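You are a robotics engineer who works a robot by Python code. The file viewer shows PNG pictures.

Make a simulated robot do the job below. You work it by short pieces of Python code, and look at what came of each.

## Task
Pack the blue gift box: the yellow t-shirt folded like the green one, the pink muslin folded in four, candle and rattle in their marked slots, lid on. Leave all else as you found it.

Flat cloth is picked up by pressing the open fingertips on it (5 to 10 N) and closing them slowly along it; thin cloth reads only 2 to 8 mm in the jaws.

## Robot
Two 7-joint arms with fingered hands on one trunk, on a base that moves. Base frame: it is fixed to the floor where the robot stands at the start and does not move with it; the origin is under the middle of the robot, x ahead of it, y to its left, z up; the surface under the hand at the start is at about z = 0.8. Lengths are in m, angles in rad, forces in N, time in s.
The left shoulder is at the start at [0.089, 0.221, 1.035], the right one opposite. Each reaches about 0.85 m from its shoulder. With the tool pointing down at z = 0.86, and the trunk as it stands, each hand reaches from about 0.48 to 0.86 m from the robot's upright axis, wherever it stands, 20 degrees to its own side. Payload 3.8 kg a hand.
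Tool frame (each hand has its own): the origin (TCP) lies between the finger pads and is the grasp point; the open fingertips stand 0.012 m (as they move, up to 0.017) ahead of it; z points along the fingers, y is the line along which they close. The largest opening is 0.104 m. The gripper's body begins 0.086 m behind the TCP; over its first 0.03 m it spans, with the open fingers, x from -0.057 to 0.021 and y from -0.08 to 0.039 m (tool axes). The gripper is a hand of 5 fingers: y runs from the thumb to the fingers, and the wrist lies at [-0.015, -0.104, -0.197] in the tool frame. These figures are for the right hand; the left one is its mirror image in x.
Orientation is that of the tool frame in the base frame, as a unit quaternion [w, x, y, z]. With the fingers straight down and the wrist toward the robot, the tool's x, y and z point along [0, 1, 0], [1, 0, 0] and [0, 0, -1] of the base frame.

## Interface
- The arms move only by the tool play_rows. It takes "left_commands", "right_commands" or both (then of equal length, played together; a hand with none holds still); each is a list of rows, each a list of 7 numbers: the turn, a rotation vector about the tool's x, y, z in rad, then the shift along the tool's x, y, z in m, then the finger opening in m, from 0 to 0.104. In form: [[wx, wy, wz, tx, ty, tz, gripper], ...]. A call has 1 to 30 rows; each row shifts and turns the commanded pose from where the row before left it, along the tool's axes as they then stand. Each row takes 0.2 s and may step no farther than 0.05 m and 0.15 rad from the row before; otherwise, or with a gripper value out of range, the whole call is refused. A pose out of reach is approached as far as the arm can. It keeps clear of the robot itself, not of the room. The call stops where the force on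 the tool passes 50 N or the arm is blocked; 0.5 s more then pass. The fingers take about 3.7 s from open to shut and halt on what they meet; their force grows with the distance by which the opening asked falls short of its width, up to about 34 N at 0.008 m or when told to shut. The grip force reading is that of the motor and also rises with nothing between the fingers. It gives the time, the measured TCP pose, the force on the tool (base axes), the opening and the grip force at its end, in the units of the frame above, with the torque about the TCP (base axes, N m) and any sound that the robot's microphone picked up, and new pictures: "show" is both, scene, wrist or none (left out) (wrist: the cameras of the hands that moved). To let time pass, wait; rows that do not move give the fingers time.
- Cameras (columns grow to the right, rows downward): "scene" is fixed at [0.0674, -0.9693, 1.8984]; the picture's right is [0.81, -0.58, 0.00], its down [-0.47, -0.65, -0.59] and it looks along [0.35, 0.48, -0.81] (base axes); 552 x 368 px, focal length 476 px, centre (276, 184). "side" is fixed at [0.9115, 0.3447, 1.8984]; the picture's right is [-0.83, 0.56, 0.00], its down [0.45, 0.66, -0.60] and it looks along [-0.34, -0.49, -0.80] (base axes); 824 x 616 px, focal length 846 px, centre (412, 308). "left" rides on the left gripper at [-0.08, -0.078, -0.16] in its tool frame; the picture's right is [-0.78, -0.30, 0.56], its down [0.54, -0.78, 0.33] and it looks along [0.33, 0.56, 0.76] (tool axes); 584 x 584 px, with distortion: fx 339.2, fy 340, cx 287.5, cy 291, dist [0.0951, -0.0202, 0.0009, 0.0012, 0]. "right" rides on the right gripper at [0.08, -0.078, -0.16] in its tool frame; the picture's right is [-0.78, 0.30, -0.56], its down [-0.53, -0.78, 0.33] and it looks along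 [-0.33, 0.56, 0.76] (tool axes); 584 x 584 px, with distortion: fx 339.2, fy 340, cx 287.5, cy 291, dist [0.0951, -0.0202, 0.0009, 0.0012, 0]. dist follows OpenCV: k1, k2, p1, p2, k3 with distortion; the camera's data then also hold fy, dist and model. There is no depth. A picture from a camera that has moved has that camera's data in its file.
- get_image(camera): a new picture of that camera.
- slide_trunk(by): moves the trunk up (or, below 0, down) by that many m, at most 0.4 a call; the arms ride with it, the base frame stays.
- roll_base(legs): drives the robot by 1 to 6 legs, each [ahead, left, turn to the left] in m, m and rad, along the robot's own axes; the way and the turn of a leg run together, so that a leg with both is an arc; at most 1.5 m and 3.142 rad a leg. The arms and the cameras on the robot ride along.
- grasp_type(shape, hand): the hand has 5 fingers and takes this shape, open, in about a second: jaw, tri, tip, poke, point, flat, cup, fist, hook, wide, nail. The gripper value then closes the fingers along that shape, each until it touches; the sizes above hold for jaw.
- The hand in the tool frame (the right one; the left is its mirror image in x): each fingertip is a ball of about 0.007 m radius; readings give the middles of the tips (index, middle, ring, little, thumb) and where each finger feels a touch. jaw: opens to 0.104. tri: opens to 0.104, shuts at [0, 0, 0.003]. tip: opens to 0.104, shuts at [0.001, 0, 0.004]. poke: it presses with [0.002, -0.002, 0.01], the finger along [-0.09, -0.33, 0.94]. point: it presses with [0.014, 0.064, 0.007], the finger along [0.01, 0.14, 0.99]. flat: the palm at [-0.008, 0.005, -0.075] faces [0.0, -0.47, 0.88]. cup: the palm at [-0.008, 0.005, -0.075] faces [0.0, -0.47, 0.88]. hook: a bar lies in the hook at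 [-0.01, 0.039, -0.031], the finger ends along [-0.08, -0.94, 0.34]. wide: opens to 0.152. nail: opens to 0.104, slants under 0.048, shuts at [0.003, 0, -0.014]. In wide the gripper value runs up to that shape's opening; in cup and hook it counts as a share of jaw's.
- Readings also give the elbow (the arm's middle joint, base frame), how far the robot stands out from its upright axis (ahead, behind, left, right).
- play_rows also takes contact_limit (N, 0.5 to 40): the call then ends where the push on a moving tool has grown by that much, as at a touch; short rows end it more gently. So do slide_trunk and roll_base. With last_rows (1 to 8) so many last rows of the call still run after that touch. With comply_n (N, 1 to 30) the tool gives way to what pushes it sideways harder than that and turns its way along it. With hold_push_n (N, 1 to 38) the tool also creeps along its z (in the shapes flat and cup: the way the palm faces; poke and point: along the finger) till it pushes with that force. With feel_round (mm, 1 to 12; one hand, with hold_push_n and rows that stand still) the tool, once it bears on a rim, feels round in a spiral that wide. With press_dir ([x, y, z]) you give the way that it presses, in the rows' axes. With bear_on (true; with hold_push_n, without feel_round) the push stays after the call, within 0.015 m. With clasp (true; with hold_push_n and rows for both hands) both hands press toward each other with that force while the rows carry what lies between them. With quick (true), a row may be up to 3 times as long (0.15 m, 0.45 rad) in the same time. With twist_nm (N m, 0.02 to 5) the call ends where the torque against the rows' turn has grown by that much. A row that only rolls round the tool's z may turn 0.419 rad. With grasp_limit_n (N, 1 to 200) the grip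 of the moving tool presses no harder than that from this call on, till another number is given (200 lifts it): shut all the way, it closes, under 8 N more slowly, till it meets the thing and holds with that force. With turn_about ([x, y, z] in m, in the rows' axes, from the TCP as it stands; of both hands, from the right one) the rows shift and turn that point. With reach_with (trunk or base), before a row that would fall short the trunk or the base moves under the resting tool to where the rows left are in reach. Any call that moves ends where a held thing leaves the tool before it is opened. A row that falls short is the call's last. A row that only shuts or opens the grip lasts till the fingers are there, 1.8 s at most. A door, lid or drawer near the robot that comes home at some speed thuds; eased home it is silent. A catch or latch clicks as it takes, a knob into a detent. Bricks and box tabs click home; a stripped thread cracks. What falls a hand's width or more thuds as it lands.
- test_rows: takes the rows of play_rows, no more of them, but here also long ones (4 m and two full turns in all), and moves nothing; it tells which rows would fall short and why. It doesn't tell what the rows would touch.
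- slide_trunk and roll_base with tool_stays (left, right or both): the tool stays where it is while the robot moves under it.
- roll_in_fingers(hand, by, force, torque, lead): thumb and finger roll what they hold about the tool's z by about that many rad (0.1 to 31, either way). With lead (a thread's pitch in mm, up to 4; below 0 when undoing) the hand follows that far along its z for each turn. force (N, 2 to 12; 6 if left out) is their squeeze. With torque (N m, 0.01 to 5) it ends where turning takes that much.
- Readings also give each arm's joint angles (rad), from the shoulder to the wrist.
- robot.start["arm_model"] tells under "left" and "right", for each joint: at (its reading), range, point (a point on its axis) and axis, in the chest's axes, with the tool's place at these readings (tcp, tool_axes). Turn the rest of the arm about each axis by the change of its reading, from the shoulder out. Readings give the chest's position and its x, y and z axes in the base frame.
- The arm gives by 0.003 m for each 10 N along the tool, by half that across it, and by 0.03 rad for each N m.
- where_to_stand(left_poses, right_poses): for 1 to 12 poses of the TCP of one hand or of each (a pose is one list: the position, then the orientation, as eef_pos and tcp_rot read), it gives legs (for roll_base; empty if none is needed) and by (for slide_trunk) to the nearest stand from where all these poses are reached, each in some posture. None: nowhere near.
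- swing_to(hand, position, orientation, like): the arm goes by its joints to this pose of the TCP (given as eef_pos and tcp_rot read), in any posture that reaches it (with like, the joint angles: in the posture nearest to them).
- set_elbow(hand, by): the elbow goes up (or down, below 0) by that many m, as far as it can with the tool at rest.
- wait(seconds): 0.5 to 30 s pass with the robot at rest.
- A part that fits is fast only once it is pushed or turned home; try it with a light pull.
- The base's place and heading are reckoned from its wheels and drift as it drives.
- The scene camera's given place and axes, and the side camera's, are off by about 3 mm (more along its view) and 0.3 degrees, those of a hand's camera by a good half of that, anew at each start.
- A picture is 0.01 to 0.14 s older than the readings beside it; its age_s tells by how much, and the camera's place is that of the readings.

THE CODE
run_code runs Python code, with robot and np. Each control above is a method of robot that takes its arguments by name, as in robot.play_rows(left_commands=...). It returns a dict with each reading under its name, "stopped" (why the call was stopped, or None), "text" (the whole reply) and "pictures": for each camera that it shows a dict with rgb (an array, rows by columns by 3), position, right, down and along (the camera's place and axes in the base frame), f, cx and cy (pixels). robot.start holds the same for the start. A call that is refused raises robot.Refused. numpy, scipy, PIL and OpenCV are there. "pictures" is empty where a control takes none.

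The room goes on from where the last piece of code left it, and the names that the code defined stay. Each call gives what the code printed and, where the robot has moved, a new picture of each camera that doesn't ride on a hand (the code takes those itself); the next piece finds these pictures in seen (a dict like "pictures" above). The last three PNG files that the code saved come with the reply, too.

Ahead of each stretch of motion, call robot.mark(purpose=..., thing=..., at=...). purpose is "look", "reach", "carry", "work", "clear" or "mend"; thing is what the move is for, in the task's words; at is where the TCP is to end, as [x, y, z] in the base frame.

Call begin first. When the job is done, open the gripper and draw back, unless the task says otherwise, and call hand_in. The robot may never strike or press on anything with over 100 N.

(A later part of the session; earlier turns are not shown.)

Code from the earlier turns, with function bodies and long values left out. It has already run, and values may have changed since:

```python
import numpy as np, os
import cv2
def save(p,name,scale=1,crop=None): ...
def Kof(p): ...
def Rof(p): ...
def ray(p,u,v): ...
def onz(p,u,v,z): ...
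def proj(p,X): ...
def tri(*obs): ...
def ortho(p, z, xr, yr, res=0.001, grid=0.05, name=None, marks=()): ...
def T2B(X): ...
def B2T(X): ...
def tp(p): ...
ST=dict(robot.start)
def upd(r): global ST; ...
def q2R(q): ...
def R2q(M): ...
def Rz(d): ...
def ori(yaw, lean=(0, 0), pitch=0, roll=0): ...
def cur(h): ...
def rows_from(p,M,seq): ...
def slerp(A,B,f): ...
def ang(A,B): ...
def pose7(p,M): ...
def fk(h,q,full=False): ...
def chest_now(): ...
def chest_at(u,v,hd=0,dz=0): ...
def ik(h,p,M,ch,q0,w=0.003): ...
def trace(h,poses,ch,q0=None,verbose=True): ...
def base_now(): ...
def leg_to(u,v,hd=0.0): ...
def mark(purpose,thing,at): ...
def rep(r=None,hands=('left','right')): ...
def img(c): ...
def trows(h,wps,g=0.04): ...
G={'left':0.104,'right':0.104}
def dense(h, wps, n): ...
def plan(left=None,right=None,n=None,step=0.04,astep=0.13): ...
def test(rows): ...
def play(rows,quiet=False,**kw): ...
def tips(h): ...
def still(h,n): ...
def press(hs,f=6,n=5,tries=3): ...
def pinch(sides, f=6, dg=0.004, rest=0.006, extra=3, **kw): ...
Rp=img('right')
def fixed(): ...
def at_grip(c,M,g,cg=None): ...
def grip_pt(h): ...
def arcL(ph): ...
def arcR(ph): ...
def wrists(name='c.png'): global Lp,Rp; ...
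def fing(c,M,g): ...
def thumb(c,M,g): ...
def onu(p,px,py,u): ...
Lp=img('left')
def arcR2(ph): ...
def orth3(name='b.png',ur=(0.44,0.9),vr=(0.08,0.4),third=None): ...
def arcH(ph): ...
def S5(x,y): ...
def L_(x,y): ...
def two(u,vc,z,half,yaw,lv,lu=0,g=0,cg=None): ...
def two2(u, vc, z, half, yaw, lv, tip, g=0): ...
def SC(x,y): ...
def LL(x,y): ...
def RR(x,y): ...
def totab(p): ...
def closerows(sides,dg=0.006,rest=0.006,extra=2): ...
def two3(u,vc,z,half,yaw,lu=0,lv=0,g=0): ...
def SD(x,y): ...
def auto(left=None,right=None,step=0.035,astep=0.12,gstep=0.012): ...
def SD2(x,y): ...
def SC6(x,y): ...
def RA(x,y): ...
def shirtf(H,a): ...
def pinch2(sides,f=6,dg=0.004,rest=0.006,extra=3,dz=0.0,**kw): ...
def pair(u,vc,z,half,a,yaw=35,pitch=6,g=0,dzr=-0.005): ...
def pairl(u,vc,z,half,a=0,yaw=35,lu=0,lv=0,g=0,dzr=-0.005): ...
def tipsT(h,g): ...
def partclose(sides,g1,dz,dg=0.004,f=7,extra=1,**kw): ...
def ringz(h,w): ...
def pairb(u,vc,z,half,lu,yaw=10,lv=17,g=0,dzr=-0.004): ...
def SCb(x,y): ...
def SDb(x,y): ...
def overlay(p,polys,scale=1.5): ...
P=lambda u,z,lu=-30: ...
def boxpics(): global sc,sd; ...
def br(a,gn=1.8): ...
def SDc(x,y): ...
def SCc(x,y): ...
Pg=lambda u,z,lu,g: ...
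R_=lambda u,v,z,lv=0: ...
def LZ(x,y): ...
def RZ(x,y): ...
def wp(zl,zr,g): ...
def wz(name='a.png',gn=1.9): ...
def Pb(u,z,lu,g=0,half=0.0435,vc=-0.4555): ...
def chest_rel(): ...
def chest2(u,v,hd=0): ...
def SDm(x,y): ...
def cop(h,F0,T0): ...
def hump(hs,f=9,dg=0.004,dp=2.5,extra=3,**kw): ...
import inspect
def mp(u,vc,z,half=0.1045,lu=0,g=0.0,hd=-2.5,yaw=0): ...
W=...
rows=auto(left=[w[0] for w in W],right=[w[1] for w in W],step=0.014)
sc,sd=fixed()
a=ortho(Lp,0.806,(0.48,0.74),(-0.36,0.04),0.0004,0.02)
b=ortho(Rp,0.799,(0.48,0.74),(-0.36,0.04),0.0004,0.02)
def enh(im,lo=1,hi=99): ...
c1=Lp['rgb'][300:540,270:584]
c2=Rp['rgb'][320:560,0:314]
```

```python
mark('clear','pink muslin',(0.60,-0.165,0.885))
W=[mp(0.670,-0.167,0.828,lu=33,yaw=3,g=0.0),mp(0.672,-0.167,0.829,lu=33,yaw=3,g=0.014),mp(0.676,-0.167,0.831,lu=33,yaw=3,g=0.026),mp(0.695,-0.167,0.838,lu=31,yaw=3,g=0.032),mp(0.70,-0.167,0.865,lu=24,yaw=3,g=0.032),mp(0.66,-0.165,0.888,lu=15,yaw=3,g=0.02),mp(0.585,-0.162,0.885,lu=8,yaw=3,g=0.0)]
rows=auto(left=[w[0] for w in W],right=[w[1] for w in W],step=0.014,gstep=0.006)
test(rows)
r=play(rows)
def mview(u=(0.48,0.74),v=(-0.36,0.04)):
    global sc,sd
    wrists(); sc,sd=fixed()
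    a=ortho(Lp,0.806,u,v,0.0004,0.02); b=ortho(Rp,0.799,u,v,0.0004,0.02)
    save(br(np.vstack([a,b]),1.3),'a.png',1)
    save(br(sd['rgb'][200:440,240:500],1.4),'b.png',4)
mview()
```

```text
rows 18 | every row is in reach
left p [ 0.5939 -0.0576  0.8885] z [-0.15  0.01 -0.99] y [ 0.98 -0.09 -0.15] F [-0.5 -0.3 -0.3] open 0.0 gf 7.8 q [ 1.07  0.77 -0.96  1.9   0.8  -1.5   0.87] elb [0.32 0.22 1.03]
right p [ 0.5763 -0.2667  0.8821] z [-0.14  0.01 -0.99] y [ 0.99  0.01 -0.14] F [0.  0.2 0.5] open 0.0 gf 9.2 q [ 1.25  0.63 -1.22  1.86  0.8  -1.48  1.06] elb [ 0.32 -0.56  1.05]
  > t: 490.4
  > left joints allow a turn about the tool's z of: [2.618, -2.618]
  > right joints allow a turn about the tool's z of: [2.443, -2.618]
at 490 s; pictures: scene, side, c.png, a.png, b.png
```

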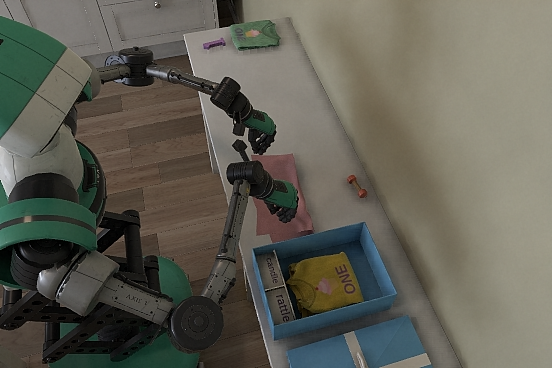

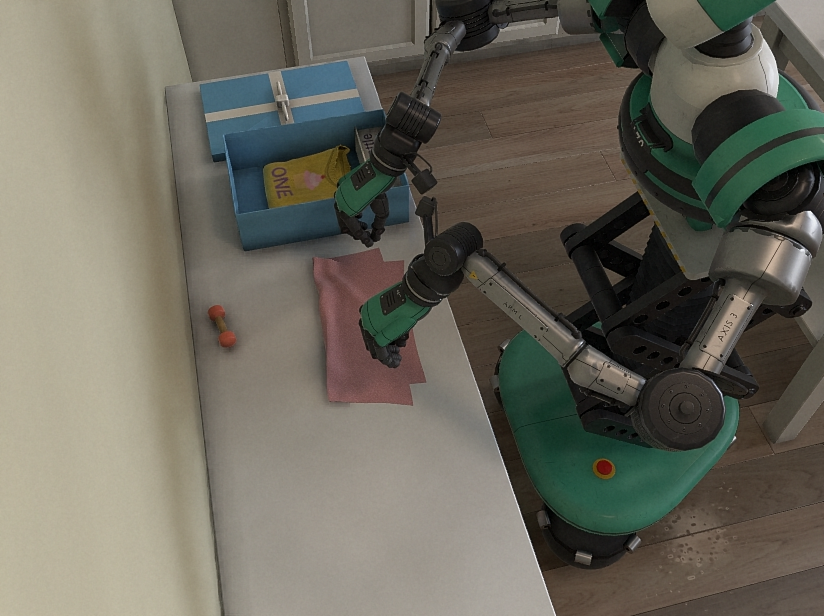

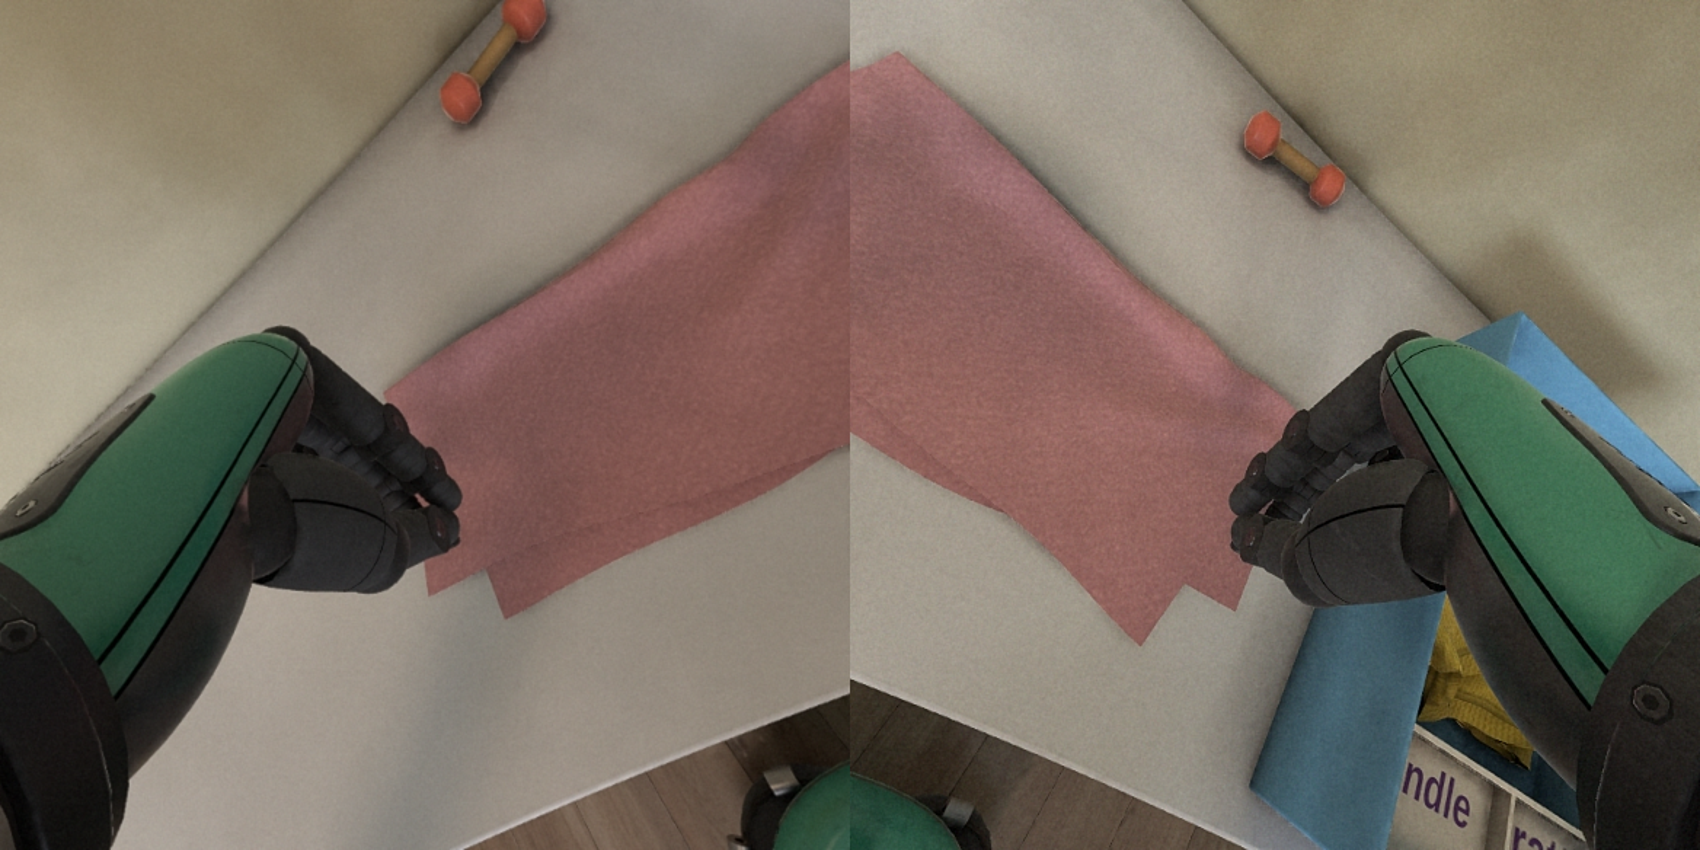

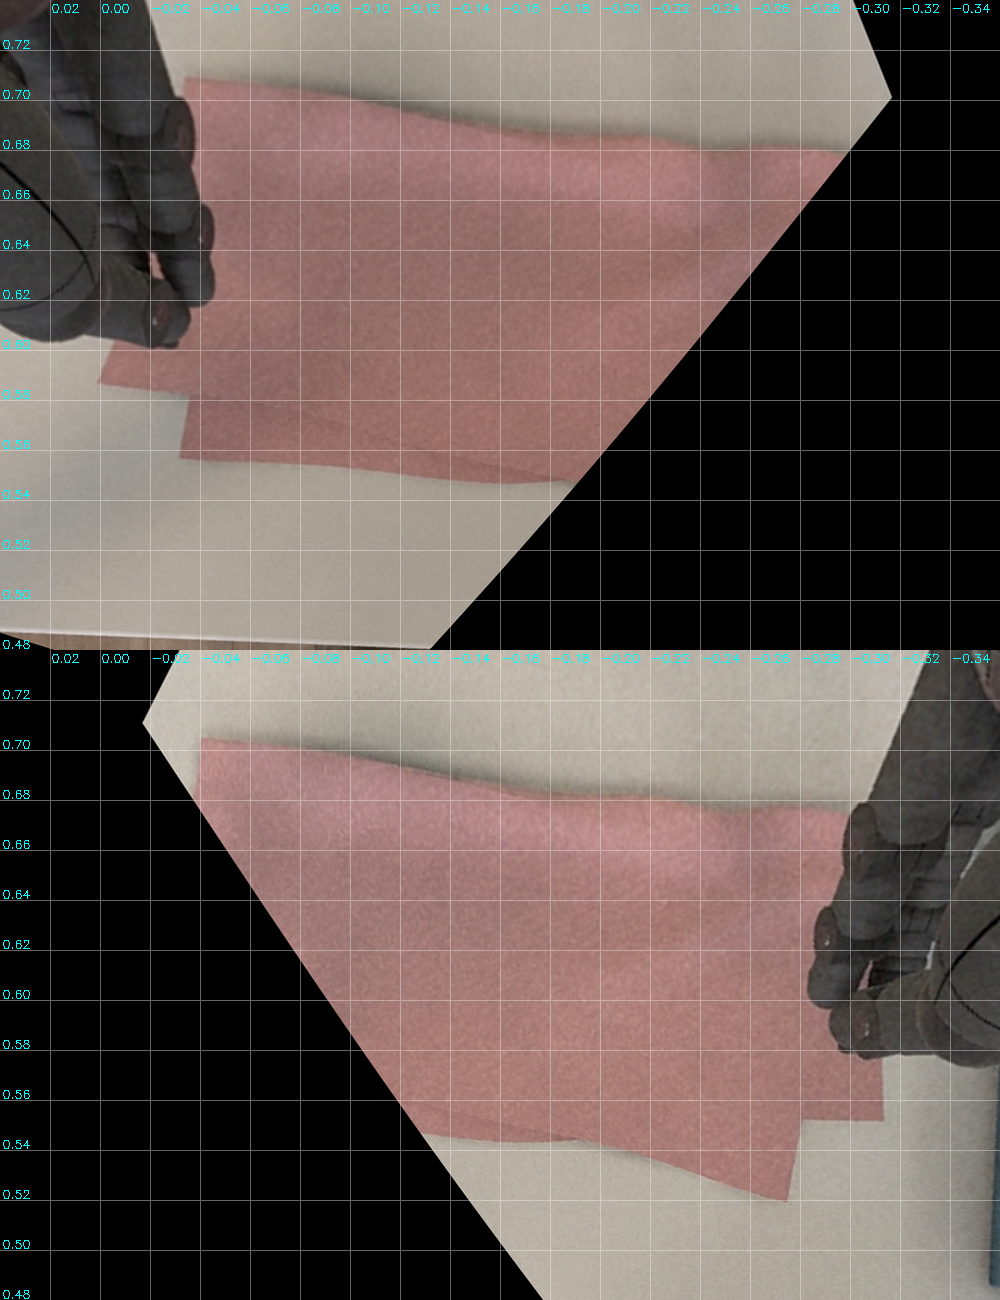

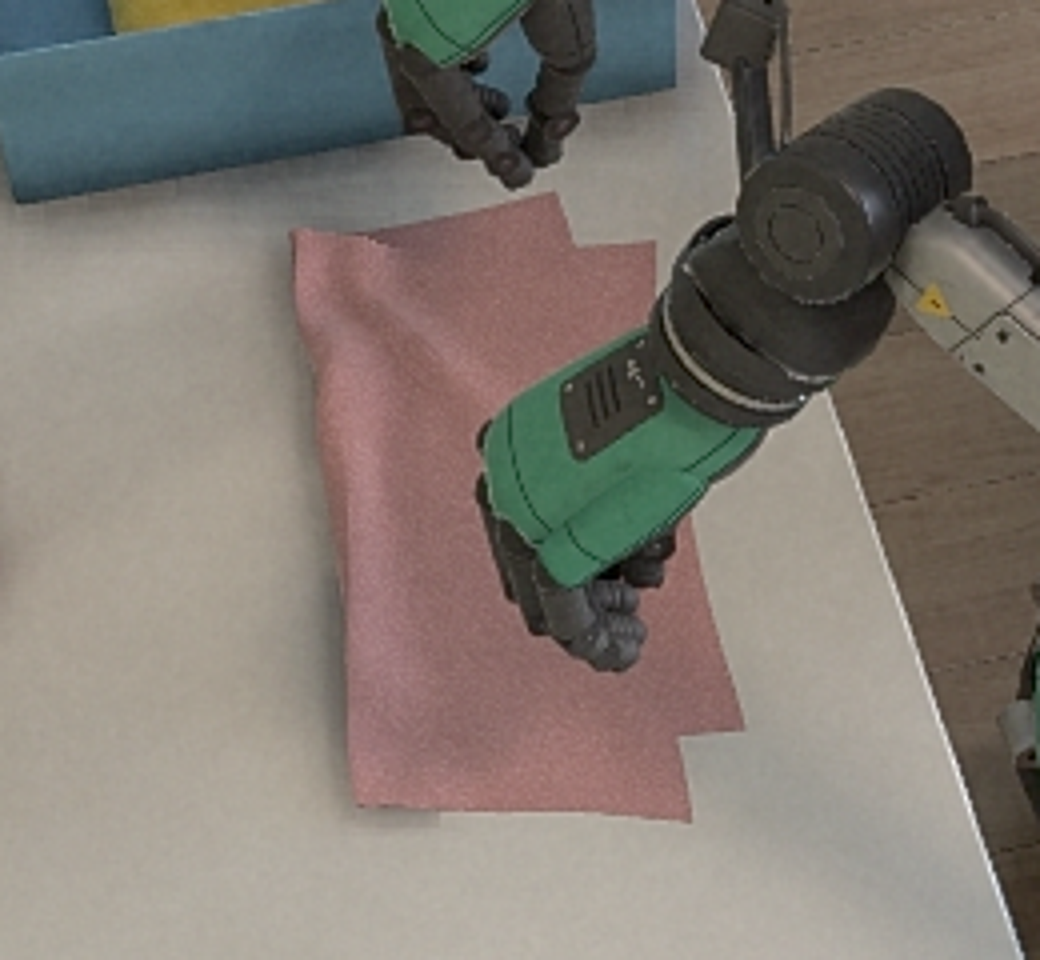

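```python
print(ST['left_fingertips'],ST['right_fingertips'])
tl=np.array(ST['left_fingertips'][1]); tr=np.array(ST['right_fingertips'][1])
Ml=ori(-3,lean=(10,3)); Mr=ori(-5,lean=(10,-3))
def tipw(c,M,t,g=0.0): return (np.array(c)-M@t,M,g)
mark('mend','pink muslin',(0.55,-0.16,0.812))
L=[tipw((0.566,-0.040,0.84),Ml,tl),tipw((0.5635,-0.040,0.8145),Ml,tl)]
R=[tipw((0.532,-0.267,0.833),Mr,tr),tipw((0.5285,-0.267,0.8065),Mr,tr)]
rows=auto(left=L,right=R,step=0.014)
test(rows)
r=play(rows)
F0={h:np.array(ST[h+'_ft_force']) for h in('left','right')}
press(['left','right'],f=4,n=4)
for h in('left','right'):
    p,M=cur(h); print(h,[(p+M@np.array(t)).round(4).tolist() for t in ST[h+'_fingertips']])
mview()
```

```text
[[-0.0056, 0.0045, 0.004], [0.0116, 0.0048, 0.0039], [0.0273, 0.002, 0.0012], [0.0436, 0.006, -0.0121], [0.0005, -0.0067, 0.0027]] [[0.0054, 0.0045, 0.0046], [-0.0102, 0.004, 0.0041], [-0.0268, 0.0042, 0.0008], [-0.0421, 0.006, -0.012], [0.0, -0.0068, 0.0032]]
rows 7 | every row is in reach
left p [ 0.56   -0.0511  0.8196] z [-0.17 -0.05 -0.98] y [ 0.98 -0.06 -0.17] F [-0.7 -0.1 -0.3] open 0.0 gf 2.9 q [ 0.9   0.85 -1.    1.97  0.72 -1.35  0.97] elb [0.29 0.24 1.01]
right p [ 0.5265 -0.2573  0.811 ] z [-0.17  0.04 -0.98] y [ 0.98 -0.08 -0.17] F [-0.   0.3  0.6] open 0.0 gf 3.1 q [ 1.09  0.66 -1.28  1.95  0.65 -1.47  1.26] elb [ 0.3  -0.56  1.01]
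  > t: 492.4
  > left joints allow a turn about the tool's z of: [3.491, -2.269]
  > right joints allow a turn about the tool's z of: [1.92, -3.84]
left p [ 0.5584 -0.0523  0.8148] z [-0.17 -0.05 -0.98] y [ 0.98 -0.06 -0.16] F [-0.2 -0.9  4.8] open 0.0 gf 13.8 q [ 0.89  0.85 -1.    1.97  0.71 -1.34  0.98] elb [0.29 0.24 1.01]
right p [ 0.526  -0.2572  0.8091] z [-0.17  0.04 -0.98] y [ 0.98 -0.08 -0.17] F [0.3 0.3 3.4] open 0.0 gf 14.0 q [ 1.09  0.65 -1.29  1.95  0.64 -1.46  1.26] elb [ 0.3  -0.56  1.01]
left [[0.5603, -0.0587, 0.8105], [0.5629, -0.043, 0.811], [0.559, -0.0248, 0.8129], [0.5653, -0.0089, 0.8239], [0.5549, -0.0505, 0.8133]]
right [[0.5279, -0.2518, 0.8045], [0.5274, -0.2671, 0.8037], [0.5235, -0.285, 0.8073], [0.5259, -0.2995, 0.8194], [0.5226, -0.2593, 0.8079]]
at 495 s; pictures: scene, side, c.png, a.png, b.png
```

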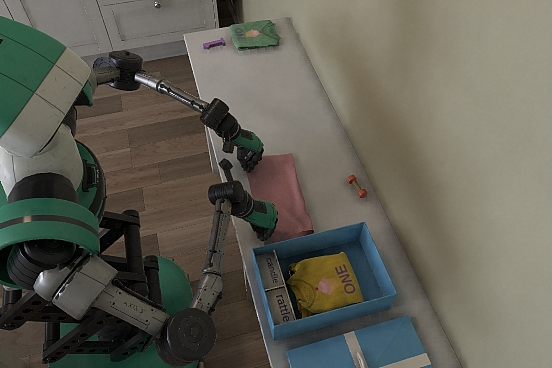

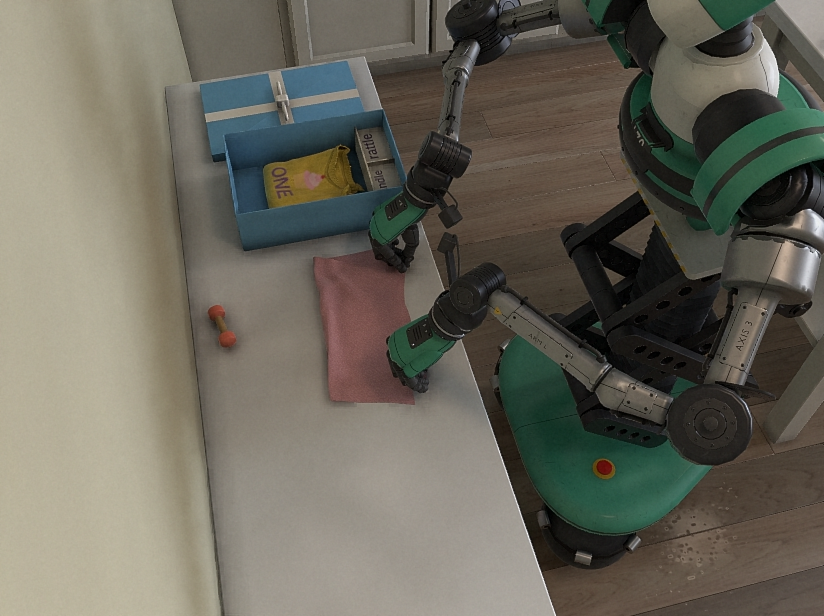

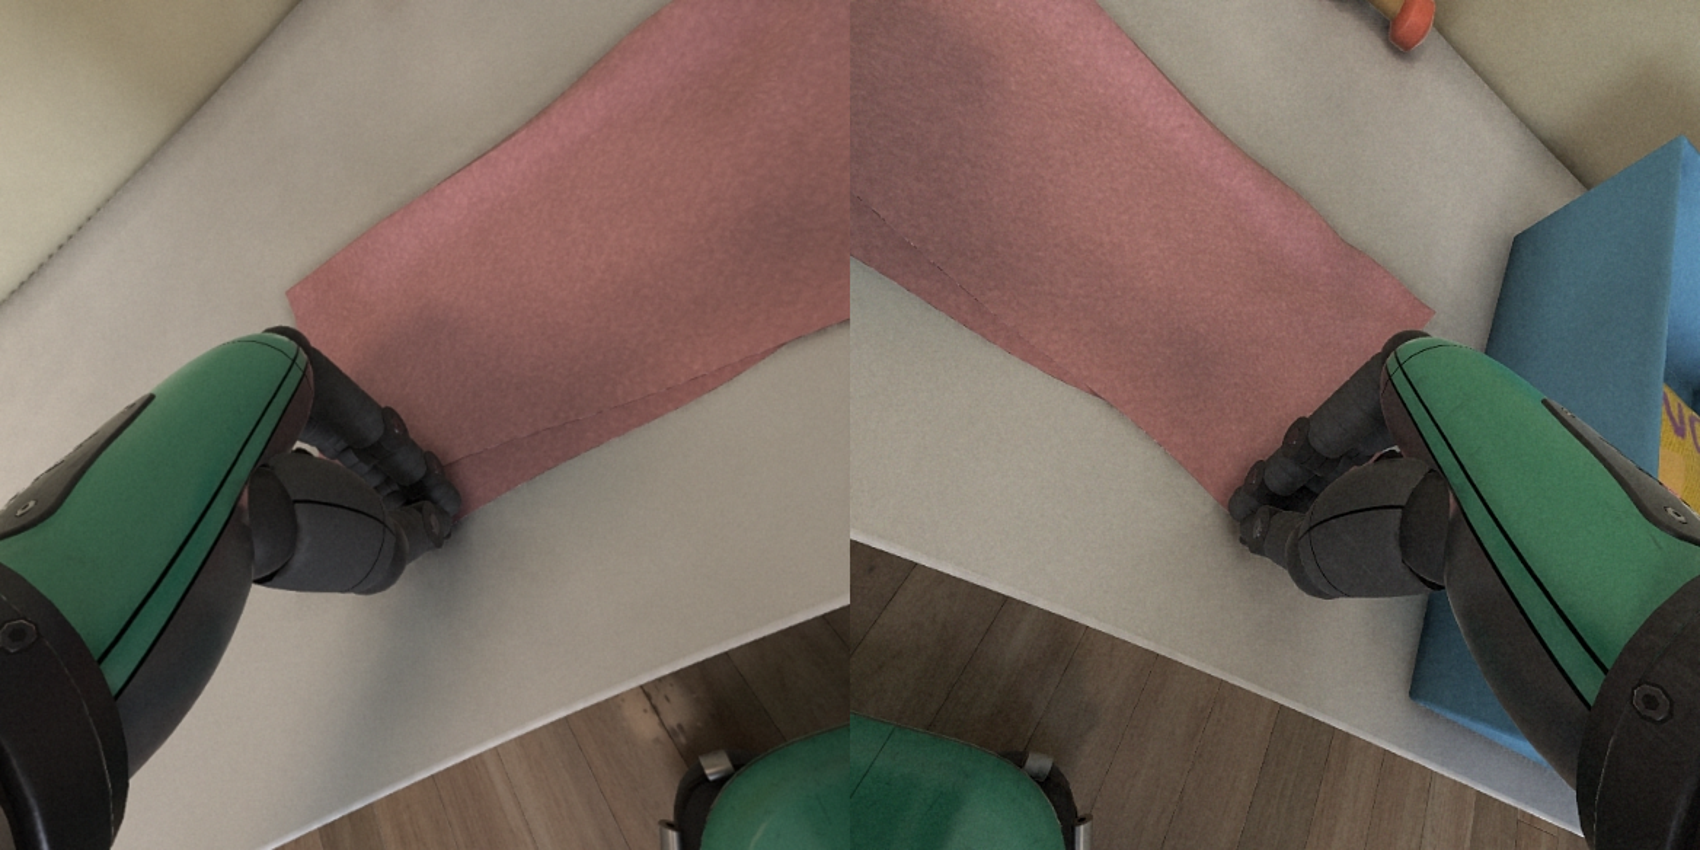

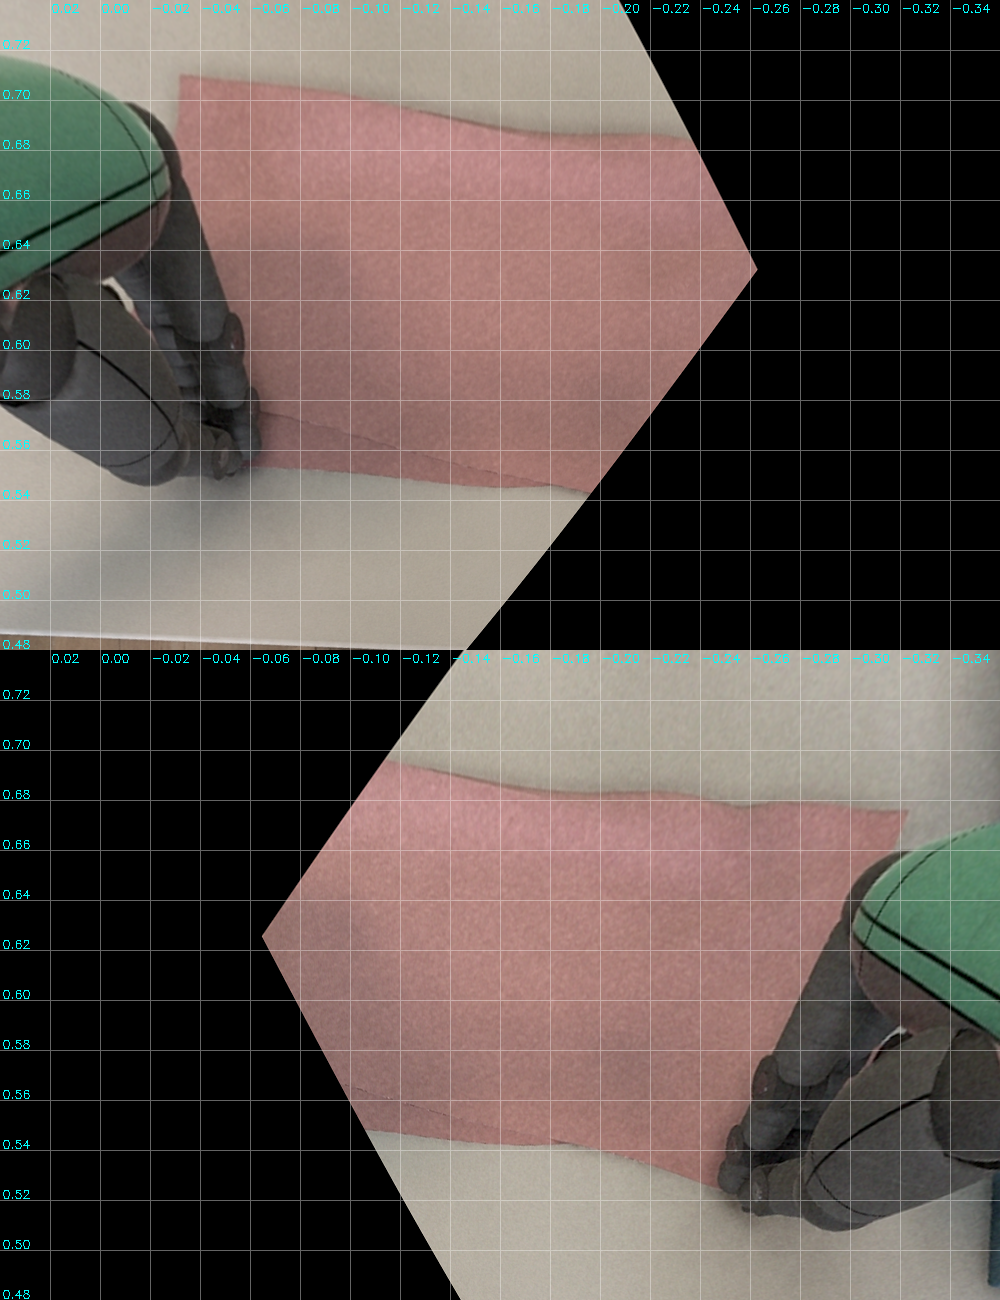

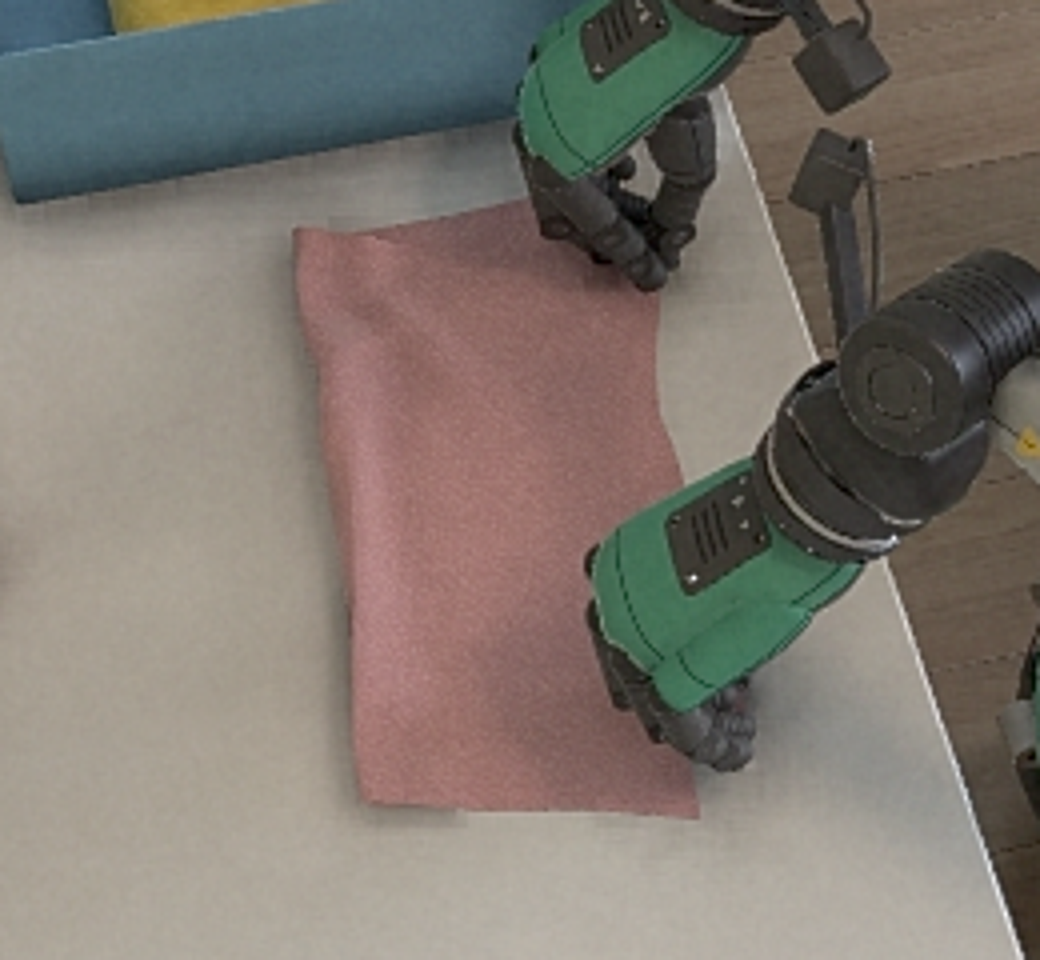

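```python
def slide(d,n=8,f=4):
    kw={}
    for h,(du,dv,dy) in d.items():
        p,M=cur(h); t=np.array(ST[h+'_fingertips'][1]); c=p+M@t
        M2=Rz(dy)@M; kw[h]=[(c+[du,dv,0]-M2@t,M2,G[h],1.0)]
    rows={h+'_commands':dense(h,w,n) for h,w in kw.items()}
    return play(rows,hold_push_n=f)
mark('mend','pink muslin',(0.55,-0.16,0.812))
r=slide({'left':(0.005,0.015,-5),'right':(0.006,-0.012,5)},n=8)
mview()
```

```text
left p [ 0.5619 -0.0374  0.8151] z [-0.17 -0.05 -0.98] y [ 0.98 -0.15 -0.17] F [-0.5 -1.6  4. ] open 0.0 gf 13.8 q [ 0.89  0.9  -0.99  1.95  0.79 -1.26  0.85] elb [0.28 0.25 1.01]
right p [ 0.5305 -0.2681  0.8086] z [-0.17  0.04 -0.98] y [ 0.98  0.   -0.17] F [-0.8  0.9  5.1] open 0.0 gf 13.8 q [ 1.09  0.7  -1.28  1.95  0.68 -1.39  1.16] elb [ 0.3  -0.57  1.02]
  > t: 497.1
  > left joints allow a turn about the tool's z of: [3.316, -2.443]
  > right joints allow a turn about the tool's z of: [2.094, -3.665]
at 498 s; pictures: scene, side, c.png, a.png, b.png
```

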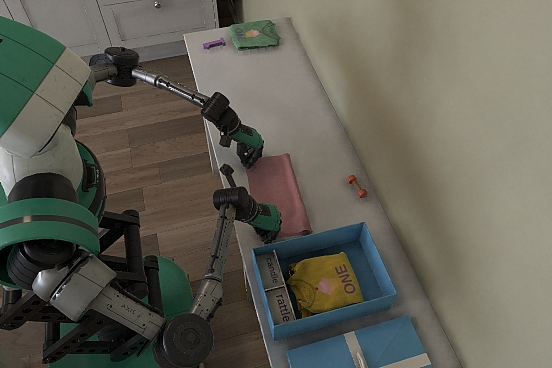

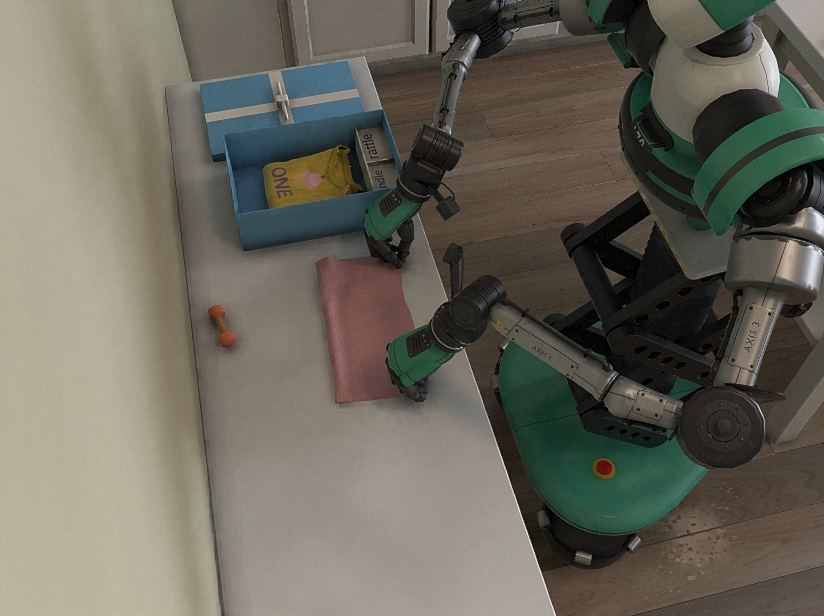

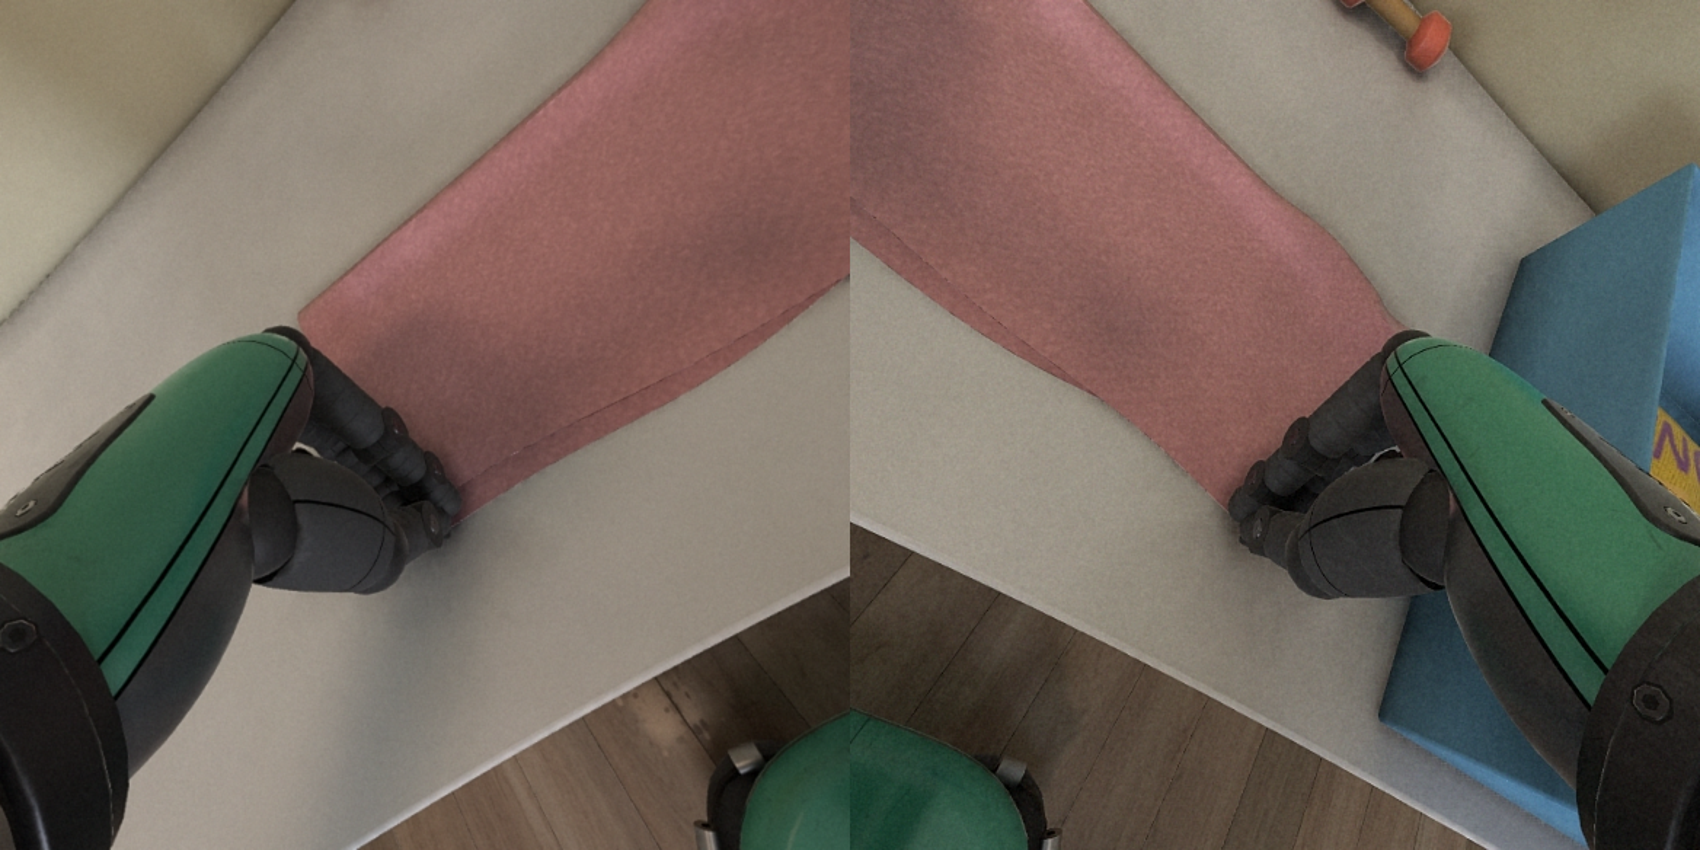

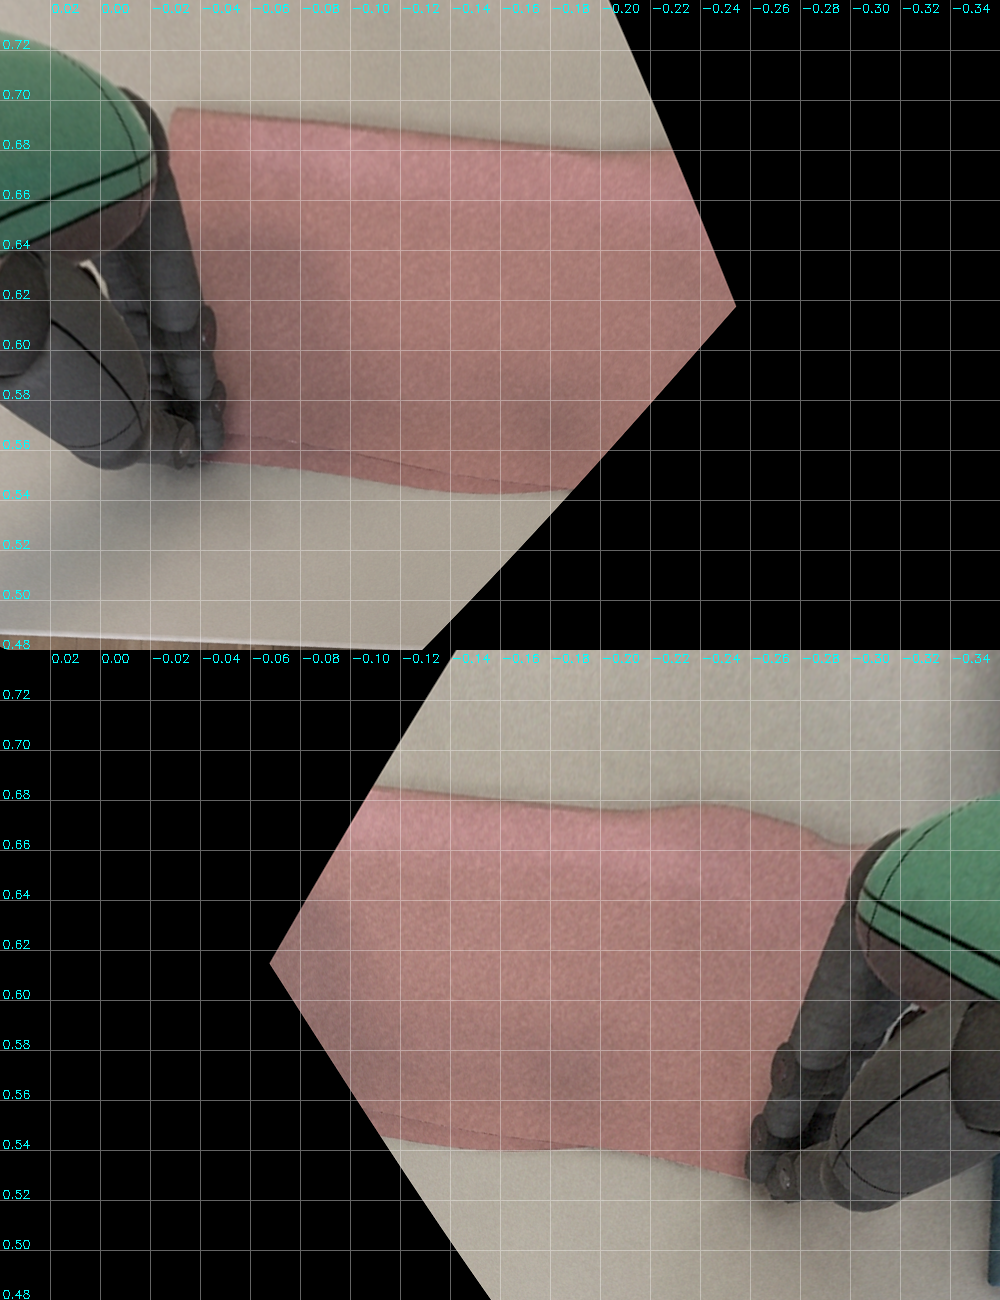

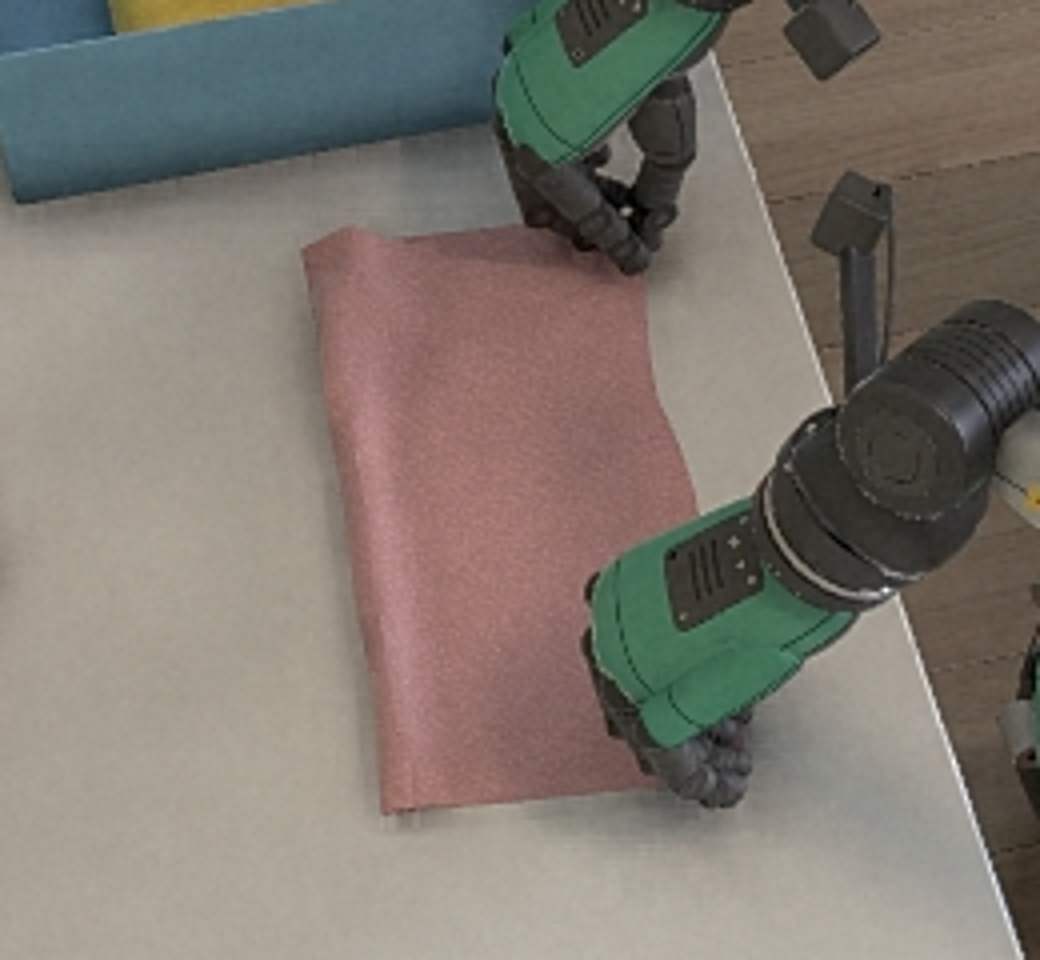

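```python
r=slide({'left':(0.002,0.004,-1),'right':(0.004,-0.003,1)},n=3)
pl,Ml=cur('left'); pr,Mr=cur('right')
mark('reach','pink muslin',(0.607,-0.165,0.87))
L=[(pl+[-0.002,0,0.02],Ml,0.0),(np.array([0.55,0.02,0.89]),ori(-5,lean=(5,3)),0.0),(np.array([0.56,0.09,0.93]),ori(0,lean=(0,0)),0.0)]
R=[(pr+[-0.002,0,0.02],Mr,0.0),(np.array([0.56,-0.23,0.875]),ori(35,lean=(5,-2)),0.025),(np.array([0.607,-0.165,0.875]),ori(85,pitch=-1.5),0.055)]
rows=auto(left=L,right=R,step=0.025,astep=0.13)
test(rows)
```

```text
left p [ 0.5638 -0.0335  0.815 ] z [-0.17 -0.04 -0.98] y [ 0.97 -0.16 -0.17] F [-1.1 -2.   5.8] open 0.0 gf 14.0 q [ 0.89  0.91 -0.99  1.95  0.8  -1.26  0.83] elb [0.28 0.25 1.02]
right p [ 0.5341 -0.2726  0.8088] z [-0.18  0.03 -0.98] y [ 0.98  0.02 -0.17] F [-0.5  1.2  3.5] open 0.0 gf 13.6 q [ 1.09  0.71 -1.27  1.94  0.69 -1.38  1.13] elb [ 0.29 -0.58  1.02]
  > t: 501.5
  > left joints allow a turn about the tool's z of: [3.316, -2.443]
  > right joints allow a turn about the tool's z of: [2.094, -3.491]
rows 13 | every row is in reach
at 502 s; pictures: scene, side
```

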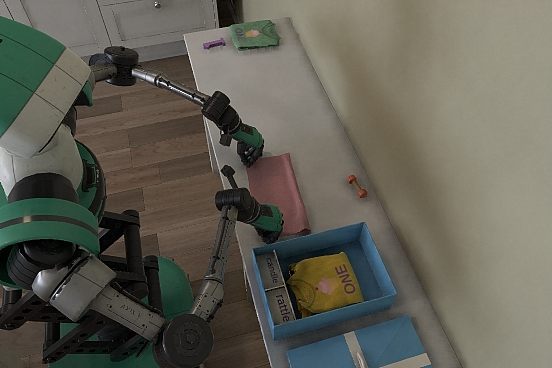

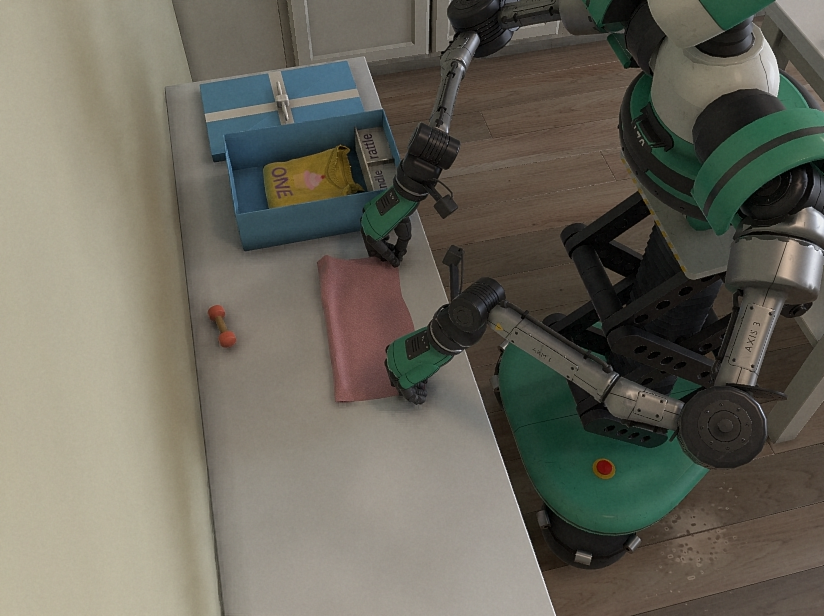

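```python
r=play(rows)
mview()
```

```text
left p [0.5603 0.091  0.9274] z [-0.  0. -1.] y [ 1. -0. -0.] F [-0.2 -0.2 -0.4] open 0.0 gf 2.7 q [ 0.87  1.35 -0.76  2.18  0.95 -1.22  0.87] elb [0.21 0.32 1.1 ]
right p [ 0.6069 -0.1645  0.874 ] z [-0.01 -0.02 -1.  ] y [ 0.08  1.   -0.02] F [-0.4  0.1  0.3] open 0.0528 gf 0.0 q [ 1.31  0.33 -1.18  1.27  1.55 -1.21 -0.75] elb [ 0.36 -0.48  1.05]
  > t: 506.9
  > left joints allow a turn about the tool's z of: [3.665, -2.443]
  > right joints allow a turn about the tool's z of: [3.142, -0.873]
at 507 s; pictures: scene, side, c.png, a.png, b.png
```

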